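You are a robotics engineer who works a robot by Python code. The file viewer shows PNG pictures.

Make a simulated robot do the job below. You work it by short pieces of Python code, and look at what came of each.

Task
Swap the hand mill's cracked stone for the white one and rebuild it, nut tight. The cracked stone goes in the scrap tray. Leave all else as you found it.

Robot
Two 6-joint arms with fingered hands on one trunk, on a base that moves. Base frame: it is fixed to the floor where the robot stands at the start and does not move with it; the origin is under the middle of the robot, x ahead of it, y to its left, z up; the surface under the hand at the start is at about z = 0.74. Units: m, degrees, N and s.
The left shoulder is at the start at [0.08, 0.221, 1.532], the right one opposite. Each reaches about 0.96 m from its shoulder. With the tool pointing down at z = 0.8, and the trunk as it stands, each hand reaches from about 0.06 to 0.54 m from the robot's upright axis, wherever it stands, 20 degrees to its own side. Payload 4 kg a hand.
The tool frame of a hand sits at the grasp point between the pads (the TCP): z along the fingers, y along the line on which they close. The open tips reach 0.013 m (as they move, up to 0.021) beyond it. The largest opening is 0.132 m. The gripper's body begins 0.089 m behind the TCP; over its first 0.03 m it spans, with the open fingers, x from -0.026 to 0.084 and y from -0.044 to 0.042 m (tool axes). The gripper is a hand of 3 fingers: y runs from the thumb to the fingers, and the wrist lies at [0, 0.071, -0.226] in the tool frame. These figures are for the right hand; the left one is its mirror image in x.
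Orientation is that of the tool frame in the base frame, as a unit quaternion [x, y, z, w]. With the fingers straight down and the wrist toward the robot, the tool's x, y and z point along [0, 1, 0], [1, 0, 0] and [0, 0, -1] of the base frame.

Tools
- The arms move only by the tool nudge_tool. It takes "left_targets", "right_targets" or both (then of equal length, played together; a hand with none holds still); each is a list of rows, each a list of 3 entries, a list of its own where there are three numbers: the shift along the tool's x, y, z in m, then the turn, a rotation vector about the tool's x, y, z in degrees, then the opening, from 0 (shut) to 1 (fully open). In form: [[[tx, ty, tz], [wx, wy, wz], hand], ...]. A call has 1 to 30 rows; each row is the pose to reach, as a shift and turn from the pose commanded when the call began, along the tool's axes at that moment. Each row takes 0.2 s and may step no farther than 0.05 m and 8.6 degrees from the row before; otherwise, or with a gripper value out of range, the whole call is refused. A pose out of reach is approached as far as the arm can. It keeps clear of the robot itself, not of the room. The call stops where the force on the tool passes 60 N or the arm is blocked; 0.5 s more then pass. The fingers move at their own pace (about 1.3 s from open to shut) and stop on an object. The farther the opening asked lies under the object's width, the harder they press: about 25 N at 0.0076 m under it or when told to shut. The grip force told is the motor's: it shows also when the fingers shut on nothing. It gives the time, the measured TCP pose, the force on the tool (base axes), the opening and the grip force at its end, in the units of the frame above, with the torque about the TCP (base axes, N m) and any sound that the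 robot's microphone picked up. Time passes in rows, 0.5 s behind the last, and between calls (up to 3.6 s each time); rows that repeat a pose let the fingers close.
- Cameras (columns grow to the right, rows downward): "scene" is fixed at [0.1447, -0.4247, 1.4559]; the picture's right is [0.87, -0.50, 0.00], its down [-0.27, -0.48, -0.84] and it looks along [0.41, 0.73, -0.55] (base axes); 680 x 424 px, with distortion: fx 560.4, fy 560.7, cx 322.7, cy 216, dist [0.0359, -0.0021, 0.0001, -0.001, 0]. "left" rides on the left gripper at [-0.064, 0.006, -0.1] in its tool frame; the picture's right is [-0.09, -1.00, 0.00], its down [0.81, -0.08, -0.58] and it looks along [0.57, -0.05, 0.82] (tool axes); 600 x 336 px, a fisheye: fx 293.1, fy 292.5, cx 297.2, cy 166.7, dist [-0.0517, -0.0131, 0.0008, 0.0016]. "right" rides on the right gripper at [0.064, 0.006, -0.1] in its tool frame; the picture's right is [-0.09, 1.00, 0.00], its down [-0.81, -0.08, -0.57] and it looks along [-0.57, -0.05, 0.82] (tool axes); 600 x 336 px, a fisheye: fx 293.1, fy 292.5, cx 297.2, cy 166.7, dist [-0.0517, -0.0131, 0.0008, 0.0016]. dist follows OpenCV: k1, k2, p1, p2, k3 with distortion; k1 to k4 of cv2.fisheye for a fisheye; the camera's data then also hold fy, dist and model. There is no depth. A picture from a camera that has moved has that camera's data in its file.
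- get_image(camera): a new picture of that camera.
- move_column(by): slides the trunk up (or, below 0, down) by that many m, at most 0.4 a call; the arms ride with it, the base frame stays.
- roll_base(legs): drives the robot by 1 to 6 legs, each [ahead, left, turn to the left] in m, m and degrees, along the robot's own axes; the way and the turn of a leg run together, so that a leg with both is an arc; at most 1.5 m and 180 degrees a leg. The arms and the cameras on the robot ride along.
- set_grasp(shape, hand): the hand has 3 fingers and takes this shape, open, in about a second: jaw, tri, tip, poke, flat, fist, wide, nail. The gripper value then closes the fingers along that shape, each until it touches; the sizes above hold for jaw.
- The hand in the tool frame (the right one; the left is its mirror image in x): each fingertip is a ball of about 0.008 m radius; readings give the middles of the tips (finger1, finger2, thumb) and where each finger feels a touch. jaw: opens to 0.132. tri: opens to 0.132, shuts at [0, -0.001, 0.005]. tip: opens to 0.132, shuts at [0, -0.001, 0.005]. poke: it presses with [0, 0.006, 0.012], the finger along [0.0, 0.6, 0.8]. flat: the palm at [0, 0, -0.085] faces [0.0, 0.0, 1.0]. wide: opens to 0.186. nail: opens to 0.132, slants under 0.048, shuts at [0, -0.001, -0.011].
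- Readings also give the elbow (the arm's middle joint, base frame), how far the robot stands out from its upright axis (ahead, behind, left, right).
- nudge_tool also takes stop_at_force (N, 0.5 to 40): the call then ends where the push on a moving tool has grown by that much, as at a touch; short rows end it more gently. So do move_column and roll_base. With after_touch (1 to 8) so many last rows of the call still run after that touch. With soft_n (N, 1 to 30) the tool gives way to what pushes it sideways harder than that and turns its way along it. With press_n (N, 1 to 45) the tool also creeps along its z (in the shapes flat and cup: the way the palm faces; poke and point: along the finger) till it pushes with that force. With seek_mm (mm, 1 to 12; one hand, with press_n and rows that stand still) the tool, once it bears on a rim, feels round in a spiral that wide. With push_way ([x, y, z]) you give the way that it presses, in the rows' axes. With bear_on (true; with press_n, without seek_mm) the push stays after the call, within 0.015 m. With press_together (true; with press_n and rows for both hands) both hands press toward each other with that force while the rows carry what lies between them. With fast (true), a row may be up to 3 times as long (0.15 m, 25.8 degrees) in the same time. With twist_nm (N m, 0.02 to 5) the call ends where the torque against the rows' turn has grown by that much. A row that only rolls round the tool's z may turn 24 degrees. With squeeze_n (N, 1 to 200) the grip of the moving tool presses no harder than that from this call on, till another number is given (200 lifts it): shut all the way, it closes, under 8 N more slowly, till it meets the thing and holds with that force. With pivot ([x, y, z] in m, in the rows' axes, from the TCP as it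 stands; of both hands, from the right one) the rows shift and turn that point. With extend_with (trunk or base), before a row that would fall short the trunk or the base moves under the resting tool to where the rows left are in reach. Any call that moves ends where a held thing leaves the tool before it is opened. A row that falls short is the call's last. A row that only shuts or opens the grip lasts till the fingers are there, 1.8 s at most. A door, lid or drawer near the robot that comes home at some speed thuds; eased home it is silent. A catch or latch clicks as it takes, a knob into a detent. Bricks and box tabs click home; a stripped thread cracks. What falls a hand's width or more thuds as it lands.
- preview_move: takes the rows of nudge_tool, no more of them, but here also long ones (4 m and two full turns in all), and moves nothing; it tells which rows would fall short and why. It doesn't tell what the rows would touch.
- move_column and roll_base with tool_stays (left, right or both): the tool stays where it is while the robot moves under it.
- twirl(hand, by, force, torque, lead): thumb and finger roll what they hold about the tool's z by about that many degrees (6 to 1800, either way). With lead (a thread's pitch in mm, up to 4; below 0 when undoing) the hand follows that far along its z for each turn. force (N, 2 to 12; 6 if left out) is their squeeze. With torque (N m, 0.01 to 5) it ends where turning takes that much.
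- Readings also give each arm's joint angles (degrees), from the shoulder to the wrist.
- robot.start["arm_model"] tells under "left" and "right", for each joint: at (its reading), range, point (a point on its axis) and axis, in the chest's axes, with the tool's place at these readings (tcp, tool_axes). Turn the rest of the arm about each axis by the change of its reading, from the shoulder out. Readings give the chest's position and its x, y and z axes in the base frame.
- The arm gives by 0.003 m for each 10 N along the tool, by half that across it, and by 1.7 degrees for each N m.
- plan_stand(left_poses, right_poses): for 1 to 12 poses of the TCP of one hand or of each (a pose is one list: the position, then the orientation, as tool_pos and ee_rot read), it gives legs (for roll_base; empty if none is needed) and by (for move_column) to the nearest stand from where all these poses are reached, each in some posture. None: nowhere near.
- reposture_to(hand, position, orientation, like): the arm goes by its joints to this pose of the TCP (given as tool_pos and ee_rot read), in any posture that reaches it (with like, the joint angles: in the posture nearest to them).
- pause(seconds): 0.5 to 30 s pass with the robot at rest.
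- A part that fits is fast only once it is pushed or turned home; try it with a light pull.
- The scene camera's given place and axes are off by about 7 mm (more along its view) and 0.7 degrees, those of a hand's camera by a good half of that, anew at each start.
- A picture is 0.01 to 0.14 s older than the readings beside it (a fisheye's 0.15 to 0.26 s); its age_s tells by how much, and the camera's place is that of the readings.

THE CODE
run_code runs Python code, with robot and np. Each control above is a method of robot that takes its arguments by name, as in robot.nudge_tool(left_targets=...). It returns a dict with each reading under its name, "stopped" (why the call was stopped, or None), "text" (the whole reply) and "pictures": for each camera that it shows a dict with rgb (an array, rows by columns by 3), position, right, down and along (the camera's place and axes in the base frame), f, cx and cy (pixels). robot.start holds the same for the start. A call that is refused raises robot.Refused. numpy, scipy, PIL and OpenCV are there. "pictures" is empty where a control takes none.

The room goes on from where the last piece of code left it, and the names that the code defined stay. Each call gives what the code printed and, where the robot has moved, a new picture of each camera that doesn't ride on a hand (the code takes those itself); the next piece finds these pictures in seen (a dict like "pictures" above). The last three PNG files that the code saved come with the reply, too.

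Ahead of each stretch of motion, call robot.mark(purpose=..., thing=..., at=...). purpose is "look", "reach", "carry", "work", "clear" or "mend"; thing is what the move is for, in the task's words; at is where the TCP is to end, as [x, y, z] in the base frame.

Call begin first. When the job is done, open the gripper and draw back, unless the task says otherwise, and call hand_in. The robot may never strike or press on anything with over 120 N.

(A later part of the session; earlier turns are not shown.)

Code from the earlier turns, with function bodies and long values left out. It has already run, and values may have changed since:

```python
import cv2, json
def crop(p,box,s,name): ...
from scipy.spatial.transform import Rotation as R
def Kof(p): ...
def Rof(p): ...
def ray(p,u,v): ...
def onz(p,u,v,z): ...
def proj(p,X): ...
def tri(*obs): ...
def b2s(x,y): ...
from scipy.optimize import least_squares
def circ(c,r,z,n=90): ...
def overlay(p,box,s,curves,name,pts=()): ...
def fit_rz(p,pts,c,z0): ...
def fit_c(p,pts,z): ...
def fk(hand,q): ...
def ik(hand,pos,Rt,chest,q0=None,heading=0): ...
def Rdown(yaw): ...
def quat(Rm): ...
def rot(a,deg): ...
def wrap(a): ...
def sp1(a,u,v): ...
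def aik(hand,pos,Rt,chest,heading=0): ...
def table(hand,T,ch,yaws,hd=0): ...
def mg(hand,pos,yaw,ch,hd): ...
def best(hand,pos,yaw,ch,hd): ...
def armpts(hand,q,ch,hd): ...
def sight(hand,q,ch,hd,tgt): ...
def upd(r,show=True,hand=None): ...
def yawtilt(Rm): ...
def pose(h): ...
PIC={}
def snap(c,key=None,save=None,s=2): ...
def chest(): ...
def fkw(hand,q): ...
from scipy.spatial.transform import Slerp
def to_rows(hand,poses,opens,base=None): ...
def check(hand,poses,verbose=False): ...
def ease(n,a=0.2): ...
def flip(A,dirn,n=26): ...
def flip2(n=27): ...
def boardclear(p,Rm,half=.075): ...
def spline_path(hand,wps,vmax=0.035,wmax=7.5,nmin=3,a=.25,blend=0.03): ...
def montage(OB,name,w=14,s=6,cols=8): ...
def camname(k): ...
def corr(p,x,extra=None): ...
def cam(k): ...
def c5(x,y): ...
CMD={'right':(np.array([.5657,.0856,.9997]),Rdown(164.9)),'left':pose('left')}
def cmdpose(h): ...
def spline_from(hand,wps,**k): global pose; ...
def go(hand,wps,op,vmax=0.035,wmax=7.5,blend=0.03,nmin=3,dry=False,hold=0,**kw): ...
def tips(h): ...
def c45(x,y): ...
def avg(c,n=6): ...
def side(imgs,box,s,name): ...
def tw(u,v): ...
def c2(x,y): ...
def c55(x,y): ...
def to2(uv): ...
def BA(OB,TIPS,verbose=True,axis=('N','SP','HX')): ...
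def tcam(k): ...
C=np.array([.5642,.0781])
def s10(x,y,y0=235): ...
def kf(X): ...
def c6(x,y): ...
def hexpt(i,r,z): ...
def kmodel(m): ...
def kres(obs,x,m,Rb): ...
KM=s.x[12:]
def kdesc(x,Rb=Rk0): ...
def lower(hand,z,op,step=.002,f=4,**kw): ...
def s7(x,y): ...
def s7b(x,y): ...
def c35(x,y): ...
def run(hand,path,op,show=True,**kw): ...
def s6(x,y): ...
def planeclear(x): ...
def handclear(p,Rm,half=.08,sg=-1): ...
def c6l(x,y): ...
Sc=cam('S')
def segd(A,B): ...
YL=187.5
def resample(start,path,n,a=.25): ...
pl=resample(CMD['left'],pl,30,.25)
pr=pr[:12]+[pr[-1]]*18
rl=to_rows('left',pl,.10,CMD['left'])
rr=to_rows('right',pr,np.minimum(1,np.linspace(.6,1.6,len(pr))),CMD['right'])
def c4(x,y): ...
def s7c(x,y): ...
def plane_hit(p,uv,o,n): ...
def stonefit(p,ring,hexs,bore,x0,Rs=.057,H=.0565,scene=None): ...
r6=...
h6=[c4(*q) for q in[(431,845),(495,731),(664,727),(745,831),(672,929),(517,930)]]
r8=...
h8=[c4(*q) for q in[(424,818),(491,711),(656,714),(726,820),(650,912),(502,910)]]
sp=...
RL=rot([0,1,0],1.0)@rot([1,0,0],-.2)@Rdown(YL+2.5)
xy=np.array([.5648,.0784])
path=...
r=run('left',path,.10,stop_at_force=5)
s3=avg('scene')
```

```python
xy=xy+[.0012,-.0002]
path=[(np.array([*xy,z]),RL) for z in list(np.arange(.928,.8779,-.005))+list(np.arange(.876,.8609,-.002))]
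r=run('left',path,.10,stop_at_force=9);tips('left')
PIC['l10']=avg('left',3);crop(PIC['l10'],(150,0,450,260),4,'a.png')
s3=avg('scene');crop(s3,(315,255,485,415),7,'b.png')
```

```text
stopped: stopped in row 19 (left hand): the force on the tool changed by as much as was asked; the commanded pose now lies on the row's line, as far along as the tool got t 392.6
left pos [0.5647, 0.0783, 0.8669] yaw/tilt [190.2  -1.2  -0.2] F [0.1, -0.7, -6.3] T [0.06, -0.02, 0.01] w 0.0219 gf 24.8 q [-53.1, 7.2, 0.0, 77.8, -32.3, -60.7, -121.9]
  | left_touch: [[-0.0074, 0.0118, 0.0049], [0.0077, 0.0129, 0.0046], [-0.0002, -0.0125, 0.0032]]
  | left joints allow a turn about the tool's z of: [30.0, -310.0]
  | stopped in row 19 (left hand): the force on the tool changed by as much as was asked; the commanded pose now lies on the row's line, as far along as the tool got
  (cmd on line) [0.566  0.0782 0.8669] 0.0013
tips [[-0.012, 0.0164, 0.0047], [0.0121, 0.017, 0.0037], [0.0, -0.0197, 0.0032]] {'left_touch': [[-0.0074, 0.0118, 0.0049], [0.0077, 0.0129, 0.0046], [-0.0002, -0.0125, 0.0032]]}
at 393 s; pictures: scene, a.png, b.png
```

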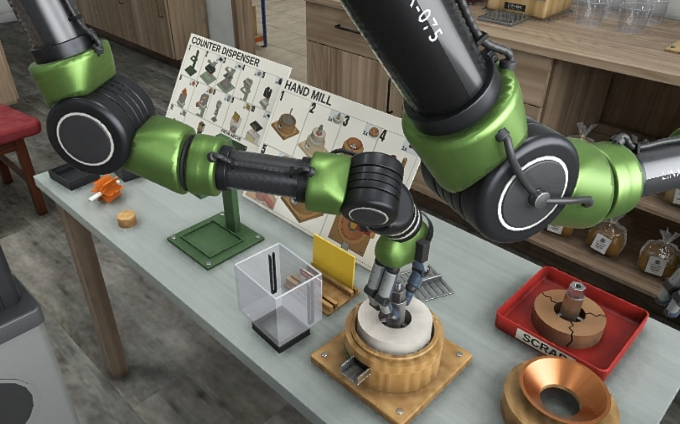

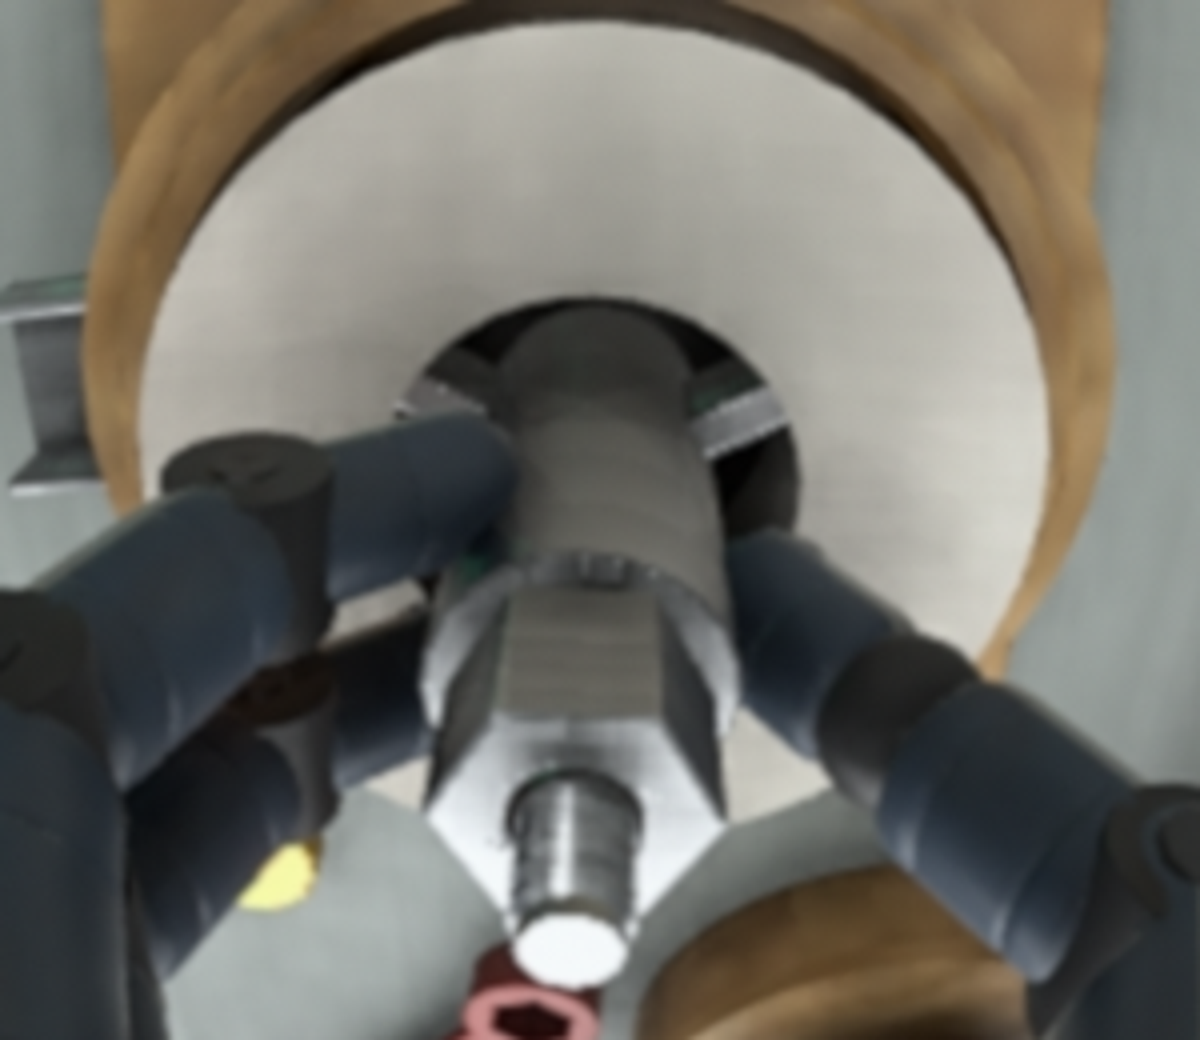

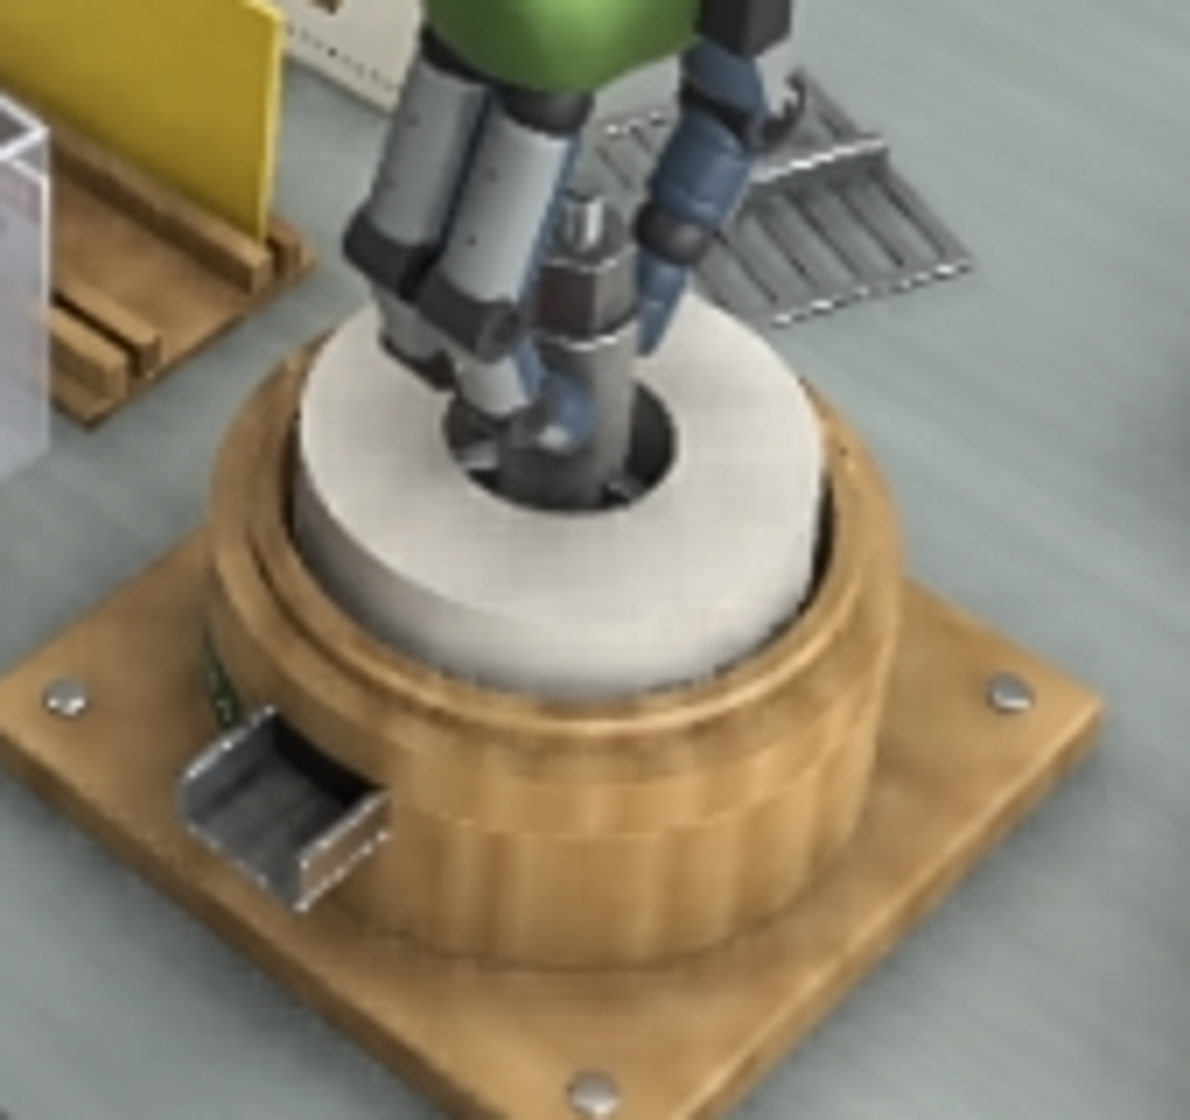

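```python
g=CMD['left']
robot.mark(purpose='clear',thing='white stone',at=[.52,.36,1.03])
r=run('left',[g,g],[.25,.38])
pl=spline_from('left',[((g[0][0],g[0][1],.99),Rdown(191)),((.52,.36,1.03),Rdown(220))],vmax=.035,blend=.04);pl=resample(CMD['left'],pl,16);check('left',pl)
CG=np.array([.7148,-.127])
pr=spline_from('right',[((*CG,.90),Rdown(150)),((*CG,.85),Rdown(150))],vmax=.03,blend=.04);pr=[CMD['right']]*3+resample(CMD['right'],pr,13);check('right',pr)
robot.mark(purpose='reach',thing='hopper cover',at=[*CG,.799])
r=upd(robot.nudge_tool(left_targets=to_rows('left',pl,np.interp(range(16),[0,4,14],[.38,.38,1]),CMD['left']),right_targets=to_rows('right',pr,1,CMD['right'])))
if r['stopped'] is None: CMD['left']=pl[-1];CMD['right']=pr[-1]
PIC['l11']=avg('left',3);crop(PIC['l11'],(0,0,600,336),2,'a.png')
p=snap('right','r31');p=cam('r31');overlay(p,(120,0,480,240),3.5,[circ(CG,.06,.8035),circ(CG,.078,.775)],'b.png')
```

```text
stopped: None t 394.3
left pos [0.5643, 0.0785, 0.8666] yaw/tilt [190.2  -1.1  -0.3] F [0.6, 0.8, -0.3] T [0.0, 0.02, 0.02] w 0.051 gf 0.1 q [-53.1, 7.2, 0.0, 77.7, -32.3, -60.5, -121.9]
  | left joints allow a turn about the tool's z of: [30.0, -310.0]
n 16 min margin 24.0 max step 0.0302 3.2 max dq 5.5
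n 16 min margin 23.0 max step 0.0219 0.5 max dq 4.6
stopped: None t 398.8
left pos [0.5207, 0.3597, 1.0269] yaw/tilt [219.9   0.2   0.1] F [-0.5, 0.2, 0.6] T [0.02, 0.04, 0.02] w 0.1312 gf 0.0 q [-17.9, -10.1, 0.0, 123.2, -26.1, -82.2, -141.1]
right pos [0.7137, -0.1276, 0.8519] yaw/tilt [150.4  -0.3   0.2] F [-0.3, 0.4, 0.5] T [-0.02, -0.01, 0.0] w 0.1318 gf 0.1 q [14.6, -0.1, 0.0, 83.5, -24.7, -50.4, -139.4]
  | left joints allow a turn about the tool's z of: [20.0, -50.0]
  | right joints allow a turn about the tool's z of: [330.0, -20.0]
at 399 s; pictures: scene, a.png, b.png
```

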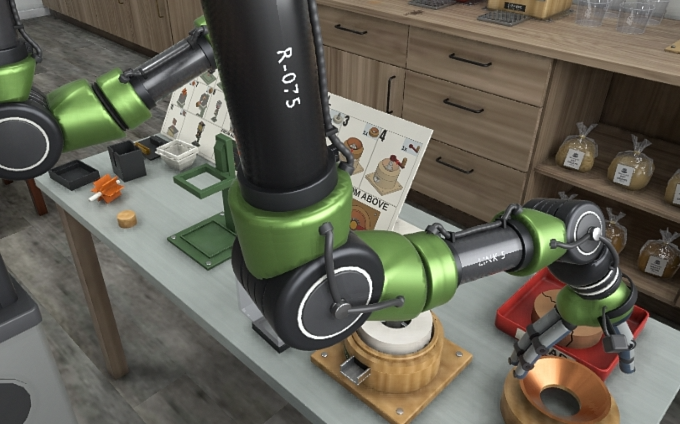

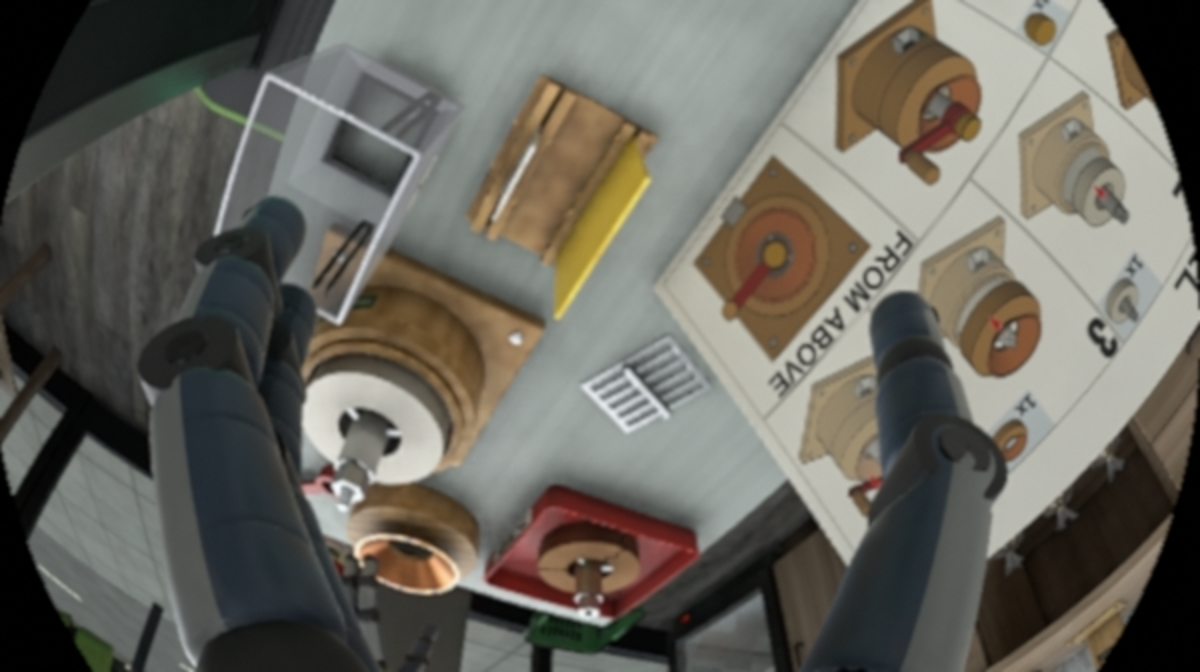

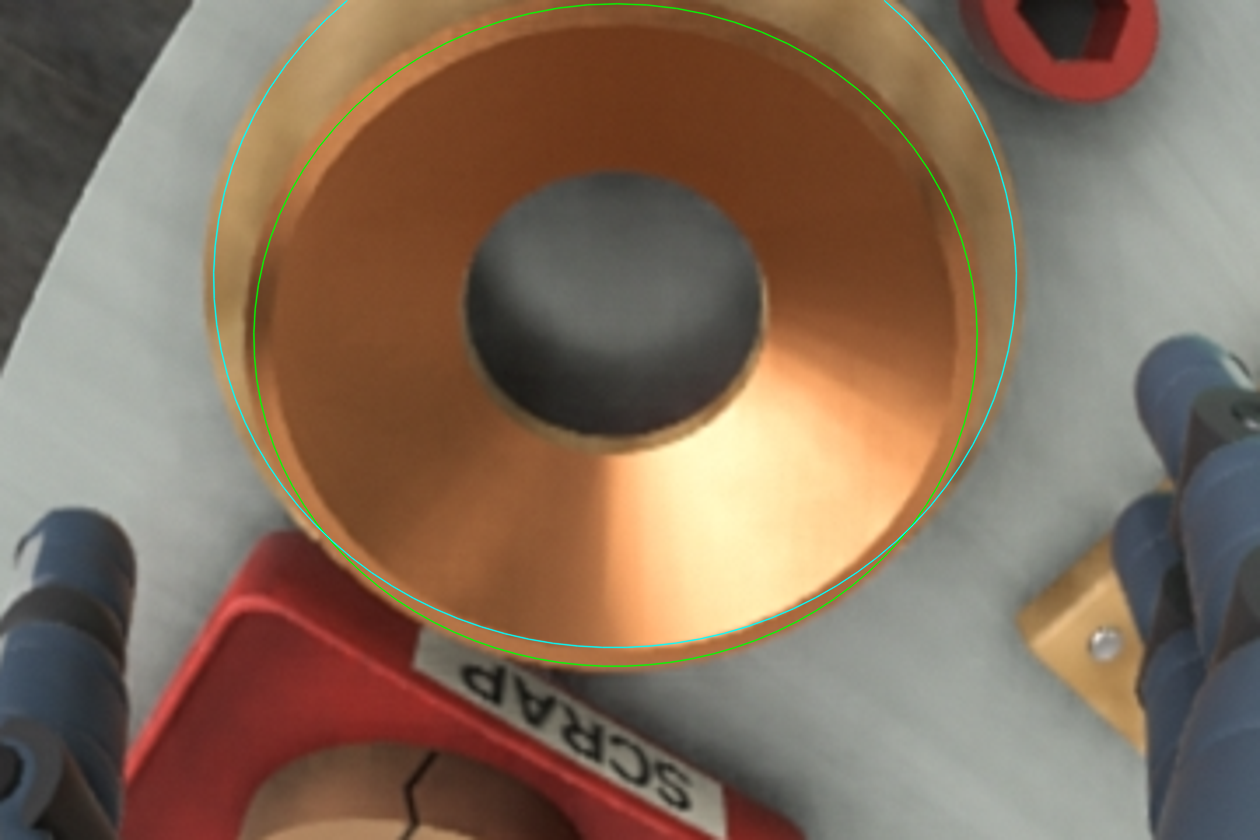

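```python
CMD['right']=((CMD['right'][0]+pose('right')[0])/2,pose('right')[1])
path=[(np.array([.7150,-.1269,z]),Rdown(150)) for z in(.843,.83,.817,.807,.801,.799)]
r=run('right',path,1.0)
g=CMD['right'];r=run('right',[g,g],[.83,.83]);tips('right')
if r['right_finger_force']>12 and len(r.get('right_touch',[]))>=3:
    robot.mark(purpose='carry',thing='hopper cover',at=[*C,.873])
    pr=spline_from('right',[((.715,-.1269,1.005),Rdown(150)),((*C,1.01),Rdown(168)),((*C,.915),Rdown(168))],vmax=.02,blend=.022);pr=resample(CMD['right'],pr,28,.2);check('right',pr)
    print('lowest over the spindle on the way',min(p[2] for p,_ in pr if .012<np.linalg.norm(p[:2]-C)<.1))
    r=run('right',pr,.83);tips('right')
    p=snap('right','r32','a.png')
    s3=avg('scene');PIC['S13']=s3;crop(s3,(315,235,485,405),7,'b.png')
```

```text
stopped: None t 400.4
right pos [0.7153, -0.126, 0.7996] yaw/tilt [149.8   0.1   0.1] F [-0.2, -0.9, 1.3] T [-0.03, 0.0, -0.01] w 0.1318 gf 0.0 q [14.0, 2.6, 0.0, 71.3, -30.0, -42.2, -131.8]
  | right joints allow a turn about the tool's z of: [330.0, -20.0]
stopped: None t 401.8
right pos [0.7154, -0.126, 0.7993] yaw/tilt [150.    0.3   0. ] F [0.1, -0.1, 0.1] T [-0.02, -0.03, 0.02] w 0.12 gf 24.7 q [14.0, 2.6, 0.0, 71.3, -30.2, -42.0, -131.7]
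  | right_touch: [[0.0111, 0.0608, -0.003], [-0.0097, 0.0597, -0.0031], [0.0009, -0.0587, -0.002]]
  | right joints allow a turn about the tool's z of: [330.0, -20.0]
tips [[0.0118, 0.0663, 0.0065], [-0.0125, 0.0651, 0.0062], [-0.0003, -0.0644, 0.0044]] {'right_touch': [[0.0111, 0.0608, -0.003], [-0.0097, 0.0597, -0.0031], [0.0009, -0.0587, -0.002]]}
n 28 min margin 23.7 max step 0.0224 1.7 max dq 4.5
lowest over the spindle on the way 1.0081663521998658
stopped: None t 408.1
right pos [0.5645, 0.0788, 0.9161] yaw/tilt [168.   -0.   -0.2] F [-0.9, 0.3, -1.8] T [0.01, -0.01, 0.01] w 0.1199 gf 25.1 q [-26.6, -14.2, 0.0, 107.9, -33.4, -70.8, -121.5]
  | right_touch: [[0.0108, 0.0613, -0.003], [-0.0101, 0.0603, -0.0035], [0.0004, -0.0584, -0.0011]]
  | right joints allow a turn about the tool's z of: [70.0, -30.0]
tips [[0.0118, 0.0658, 0.0068], [-0.0125, 0.0651, 0.0062], [0.0003, -0.0647, 0.0058]] {'right_touch': [[0.0108, 0.0613, -0.003], [-0.0101, 0.0603, -0.0035], [0.0004, -0.0584, -0.0011]]}
at 408 s; pictures: scene, a.png, b.png
```

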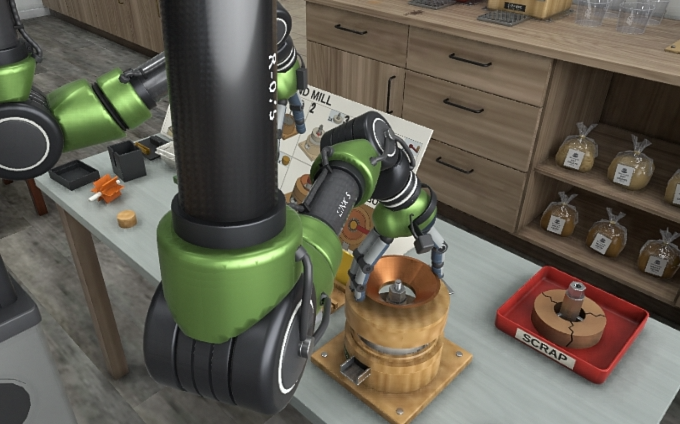

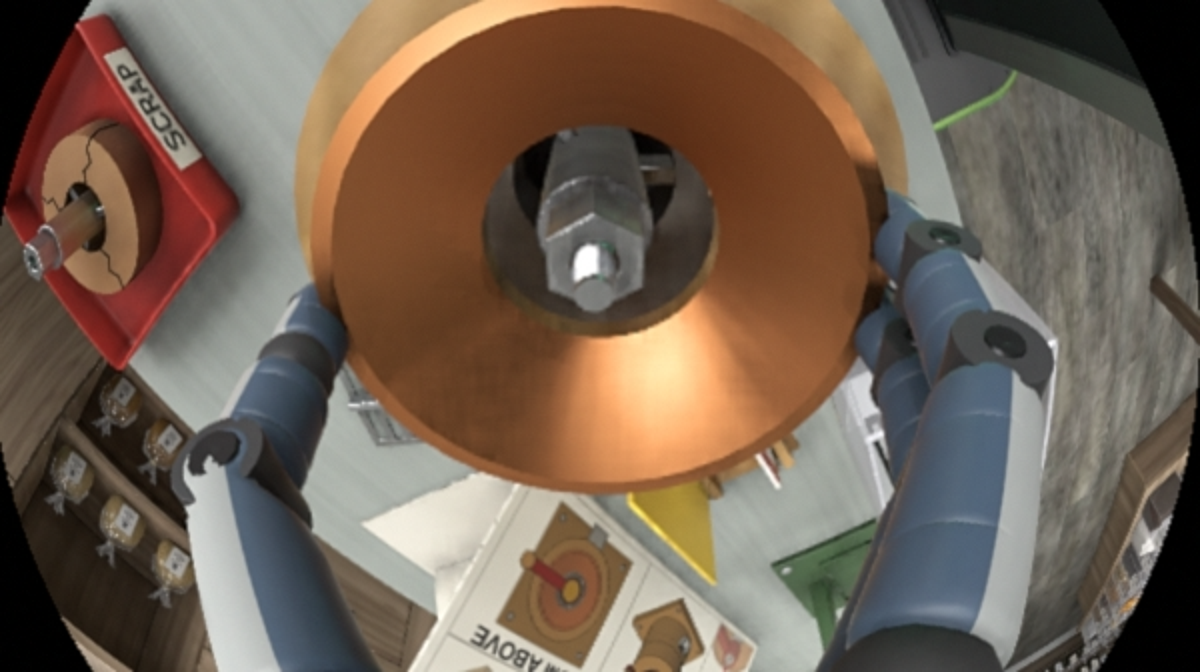

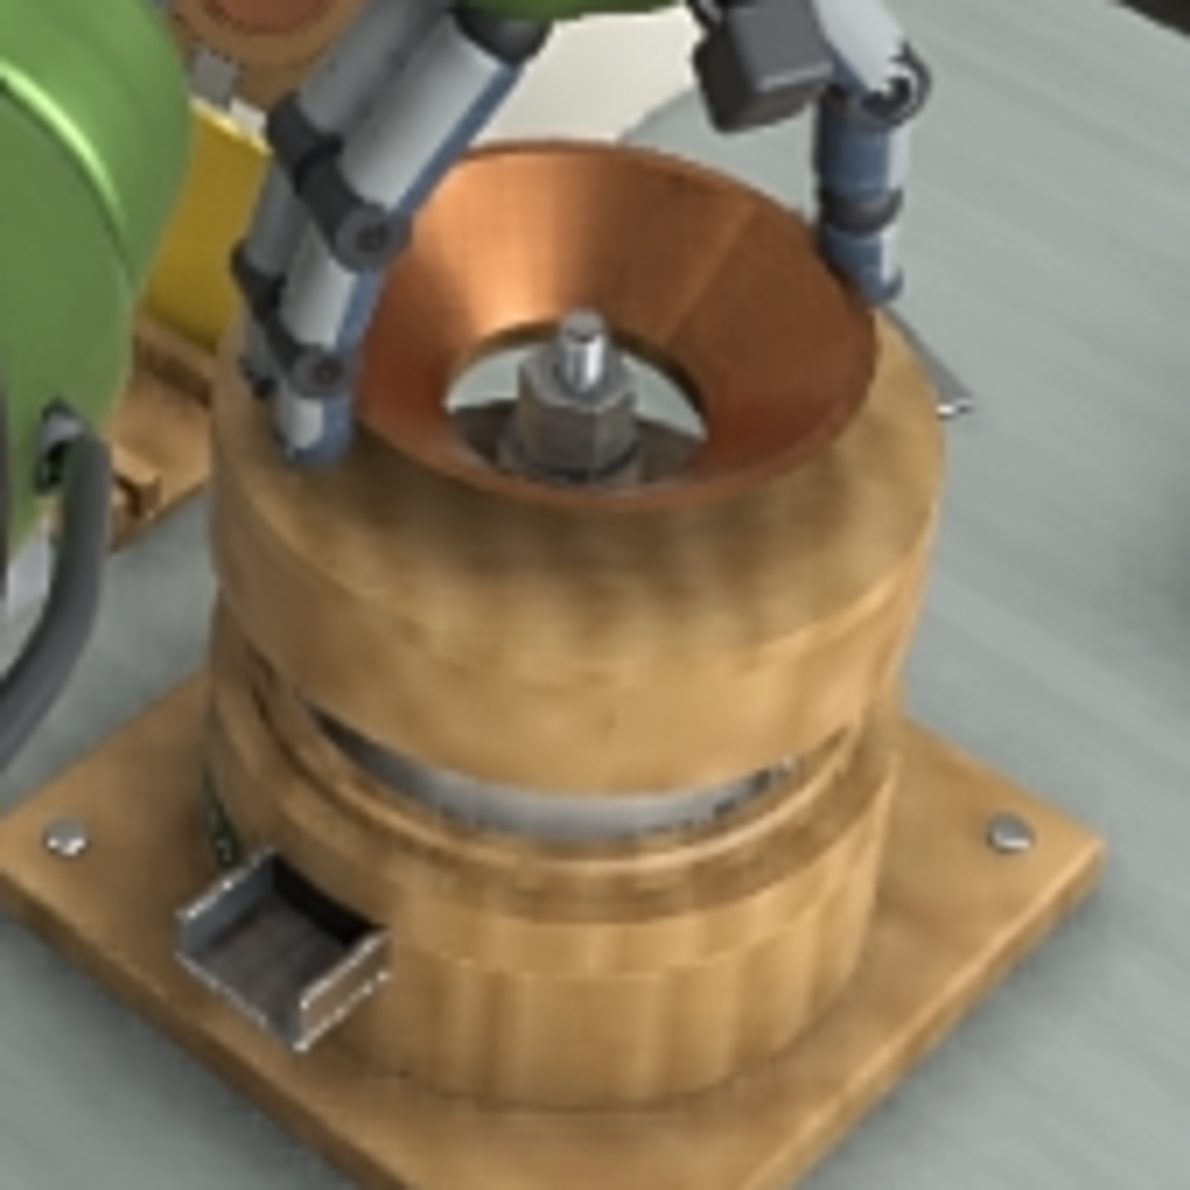

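```python
def hopfit(k,pts,rr):
    tp=tcam(k);f=lambda x:[np.linalg.norm(onz(tp,*c2(*q),x[2])[:2]-x[:2])-rr for q in pts]
    s=least_squares(f,[0,0,0.]);return s.x,np.abs(s.fun).max()
def edge_pts(k,c,z,rr,angs,band=.003):
    "strongest edge near a circle, tool frame"
    tp=tcam(k);im=cv2.GaussianBlur(PIC[k]['rgb'].astype(np.float32),(0,0),.7);out=[]
    for a in np.radians(angs):
        rs=np.linspace(rr-band,rr+band,41);uv=proj(tp,np.c_[c[0]+rs*np.cos(a),c[1]+rs*np.sin(a),np.full(41,z)])
        if uv.min()<2 or uv[:,1].max()>333: continue
        v=cv2.remap(im,uv[:,0:1].astype(np.float32),uv[:,1:2].astype(np.float32),cv2.INTER_CUBIC)[:,0];g_=np.linalg.norm(v[2:]-v[:-2],axis=1);out.append(uv[g_.argmax()+1])
    return np.array(out)
for k,sp,c0,zt in [('r20',(590,441),(0,0),.8727),('r21',(589,313),(0,0),.9120),('r32',(593,292),(.003,.002),.9155)]:
    tp=tcam(k);e=edge_pts(k,c0,-.005,.0555,np.arange(-80,81,8),.002);e2=edge_pts(k,c0,-.004,.06,np.arange(125,236,8),.0025)
    e3=edge_pts(k,c0,.0225,.0265,np.arange(-80,81,8),.003)
    print(k,'spindle',onz(tp,*c2(*sp),zt-.9136),'rim in',fit_c(tp,e,-.005),'hole',fit_c(tp,e3,.0225))
crop(PIC['r20'],(220,50,380,250),5,'a.png');crop(PIC['r32'],(220,50,380,250),5,'b.png')
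```

```text
r20 spindle [ 0.0006 -0.0002 -0.0409] rim in (array([-0.0005,  0.0004,  0.0565]), np.float64(0.0010584335516002005)) hole (array([ 0.    , -0.0001,  0.0272]), np.float64(0.00154728997260015))
r21 spindle [-0.0019 -0.0008 -0.0016] rim in (array([-0.0006, -0.    ,  0.0566]), np.float64(0.0003065787532630024)) hole (array([-0.001 , -0.0001,  0.0281]), np.float64(0.00041826301563220245))
r32 spindle [0.0009 0.0003 0.0019] rim in (array([0.0037, 0.0023, 0.0556]), np.float64(0.000316967387406511)) hole (array([0.0029, 0.0023, 0.0278]), np.float64(0.0032008758312399715))
at 408 s; pictures: a.png, b.png
```

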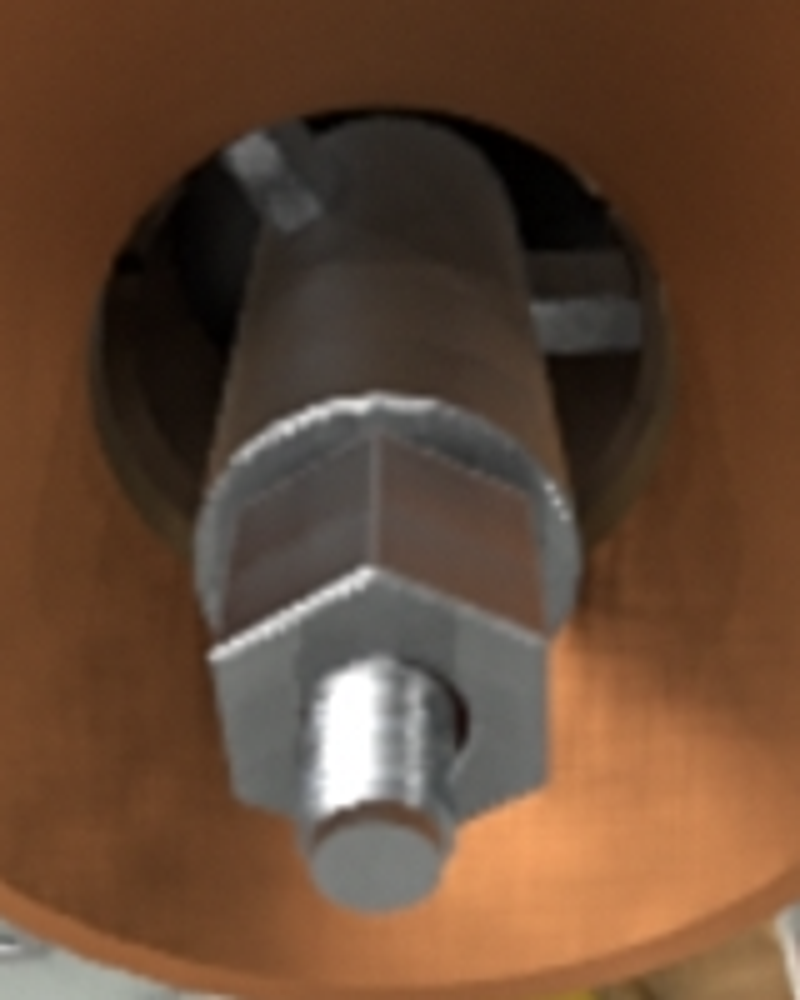

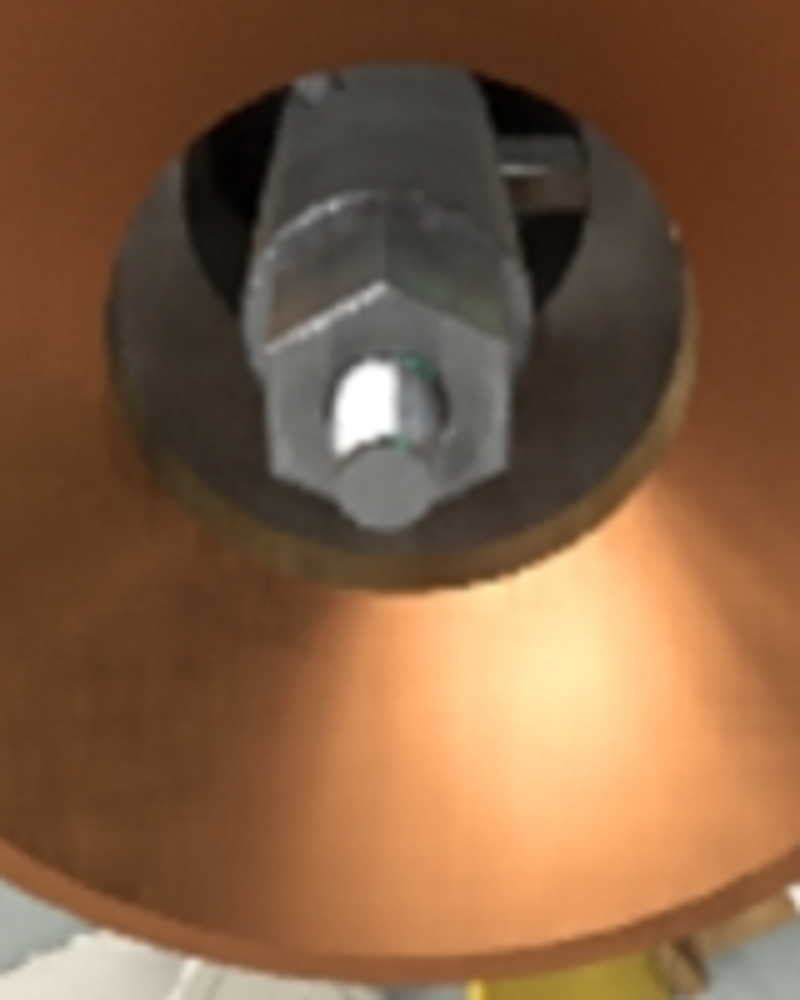

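```python
g=CMD['right'];xy=g[0][:2]+g[1][:2,:2]@np.array([-.0022,-.0019])
path=[(np.array([*(g[0][:2]+(xy-g[0][:2])*min(1,(i+1)/2)),z]),g[1]) for i,z in enumerate(list(np.arange(.911,.8869,-.004))+list(np.arange(.885,.8659,-.002)))]
r=run('right',path,.83,stop_at_force=6);tips('right')
p=snap('right','r33','a.png')
s3=avg('scene');side([PIC['S5'],s3],(325,260,465,400),5,'b.png')
```

```text
stopped: stopped in row 17 (right hand): the force on the tool changed by as much as was asked; the commanded pose now lies on the row's line, as far along as the tool got t 412.1
right pos [0.5674, 0.0815, 0.8753] yaw/tilt [168.    0.5  -0.2] F [-0.1, 0.3, 0.1] T [-0.02, -0.15, 0.0] w 0.1198 gf 24.8 q [-26.8, -13.2, 0.0, 99.9, -35.6, -64.9, -116.9]
  | right_touch: [[0.0114, 0.061, -0.0032], [-0.01, 0.0595, -0.0027], [0.0017, -0.0582, -0.0009]]
  | right joints allow a turn about the tool's z of: [80.0, -40.0]
  | stopped in row 17 (right hand): the force on the tool changed by as much as was asked; the commanded pose now lies on the row's line, as far along as the tool got
  (cmd on line) [0.5665 0.0799 0.8753] 0.0019
tips [[0.0118, 0.0658, 0.0068], [-0.0125, 0.0651, 0.0062], [0.0003, -0.0647, 0.0058]] {'right_touch': [[0.0114, 0.061, -0.0032], [-0.01, 0.0595, -0.0027], [0.0017, -0.0582, -0.0009]]}
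at 412 s; pictures: scene, a.png, b.png
```

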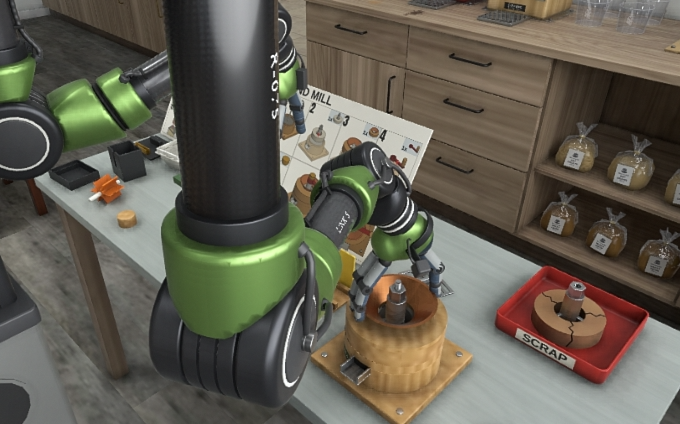

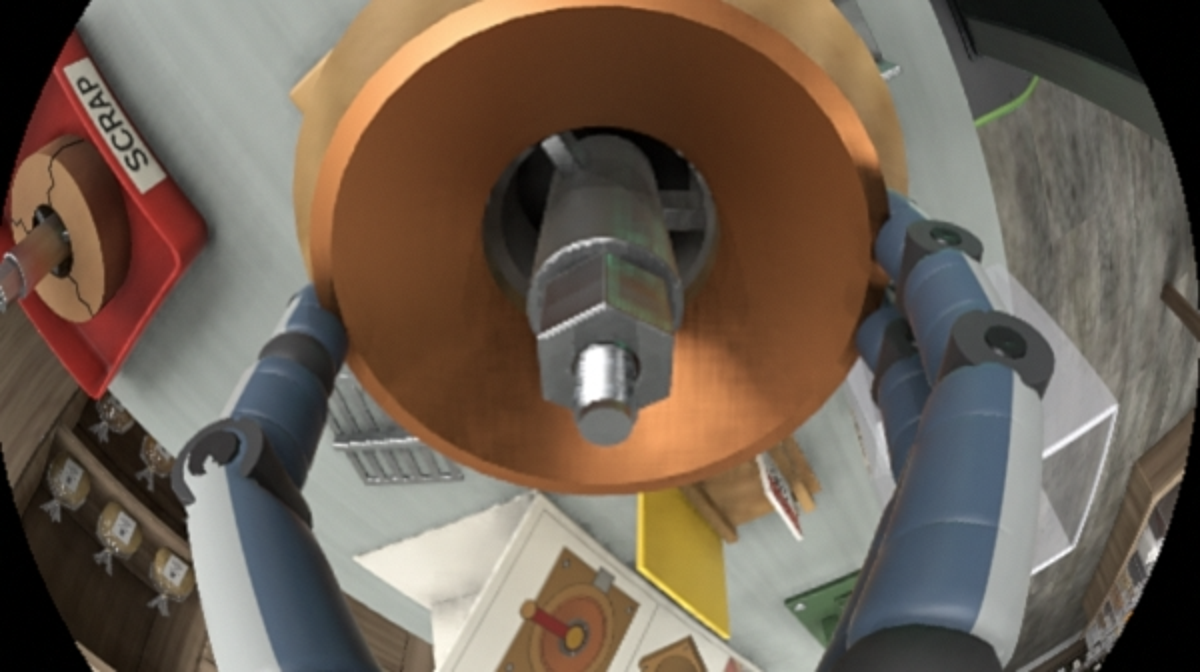

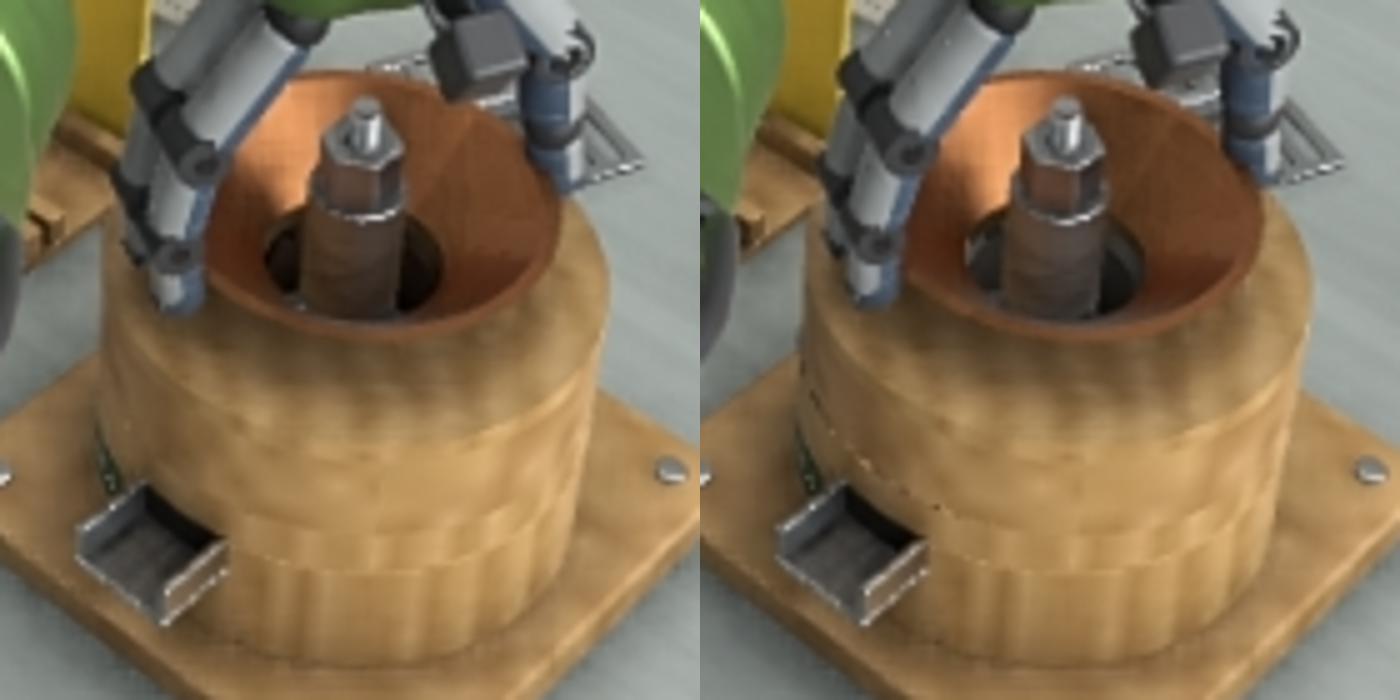

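```python
def kfit(obs,x0,Rb,extra=None,m=None):
    m=KM if m is None else m
    f=lambda x:np.r_[kres(obs,x,m,Rb),[] if extra is None else extra(x)]
    s=least_squares(f,x0,x_scale=.01);return s.x,np.abs(s.fun).max()
crop(PIC['r18'],(200,0,370,220),6,'a.png')
def c6b(x,y): return 200+x/6-.5,y/6-.5
obs=[('r18',n,c2(*q)) for n,q in dict(t0=(537,293),t1=(527,345),t2=(574,384),t3=(633,368),t4=(650,318),t5=(601,276)).items()]
Rb=rot([0,0,1],-114)
x,e=kfit(obs,np.r_[.6,-.128,.758,0,0,0],Rb);print(kdesc(x,Rb)[:2],e)
p=cam('r18');a=[onz(p,*c2(*q),z) for q,z in[((421,0),.751),((515,262),.755),((528,0),.751),((603,238),.755)]]
print([np.degrees(np.arctan2(*(a[i]-a[i+1])[1::-1])) for i in(0,2)],a)
```

```text
(array([ 0.6039, -0.1288,  0.7591]), array([-112.8,    3.4,   -2.6])) 0.5367932403757152
[np.float64(-114.18346061378199), np.float64(-114.28916857461199)] [array([ 0.5822, -0.2014,  0.751 ]), array([ 0.6055, -0.1494,  0.755 ]), array([ 0.5681, -0.1869,  0.751 ]), array([ 0.5884, -0.1419,  0.755 ])]
at 412 s; pictures: a.png
```

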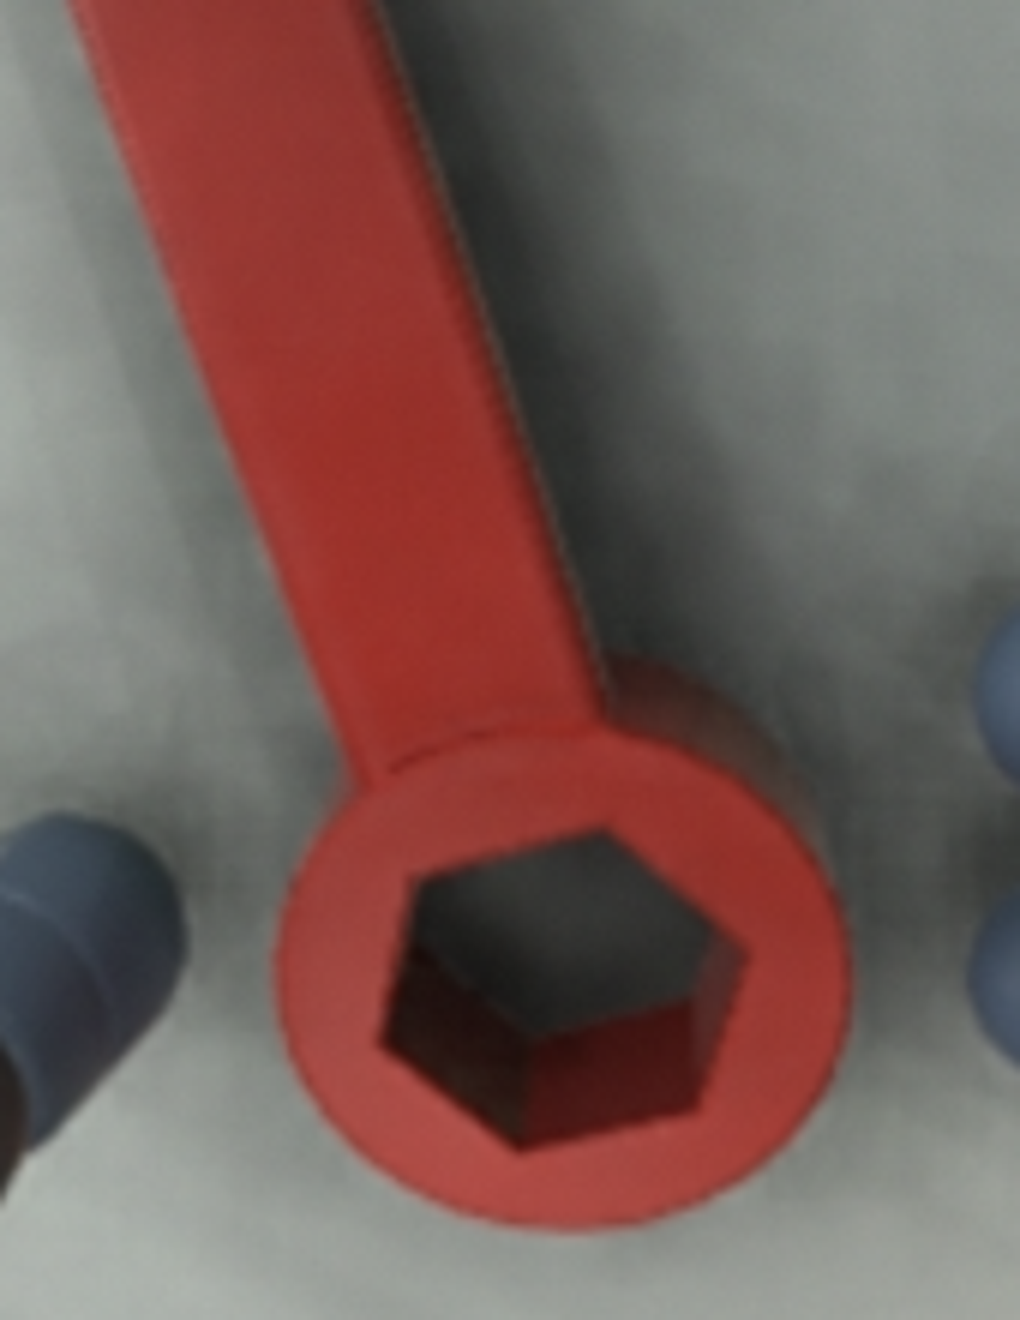

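```python
FL=np.diag([1,-1,-1.])
def RK(yaw,pitch=0,roll=0): return R.from_euler('ZYX',[yaw,pitch,roll],degrees=True).as_matrix()
g=CMD['right']
robot.mark(purpose='clear',thing='hopper cover',at=[*C,.95])
r=run('right',[g,g],[.95,1.0])
PIC['r34']=snap('right')
Rg=RK(-114,5)@FL;KO=np.array([.604,-.129,.758]);hov=KO-Rg[:,2]*.04
robot.mark(purpose='reach',thing='crank',at=KO.tolist())
pr=spline_from('right',[((g[0][0],g[0][1],.96),g[1]),((hov[0],hov[1],.95),Rg),(hov,Rg)],vmax=.02,blend=.04);pr=resample(CMD['right'],pr,17);ms=check('right',pr)
if min(ms)>3:
    r=run('right',pr,np.interp(range(17),[0,4,13],[1,1,.46]));tips('right')
    PIC['r35']=avg('right',2);crop(PIC['r35'],(200,0,400,220),6,'a.png')
    PIC['l12']=avg('left',3);crop(PIC['l12'],(120,130,280,300),6,'b.png')
```

```text
stopped: None t 413.6
right pos [0.5686, 0.0807, 0.8737] yaw/tilt [168.   0.   0.] F [-0.6, 0.6, 0.0] T [-0.04, -0.01, 0.03] w 0.1322 gf 0.1 q [-26.5, -13.0, 0.0, 99.7, -34.9, -65.0, -117.3]
  | right joints allow a turn about the tool's z of: [80.0, -40.0]
n 17 min margin 16.8 max step 0.0302 2.0 max dq 7.0
stopped: None t 417.5
right pos [0.6025, -0.1303, 0.7977] yaw/tilt [156.    2.    4.3] F [0.1, 0.1, 0.2] T [-0.01, -0.03, 0.0] w 0.0604 gf 0.1 q [20.0, -15.8, 0.0, 88.7, -15.6, -34.3, -149.2]
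  | right joints allow a turn about the tool's z of: [340.0, -10.0]
tips [[0.0126, 0.0379, 0.0045], [-0.0128, 0.0379, 0.0053], [-0.0001, -0.0391, 0.0035]] {}
at 418 s; pictures: scene, a.png, b.png
```

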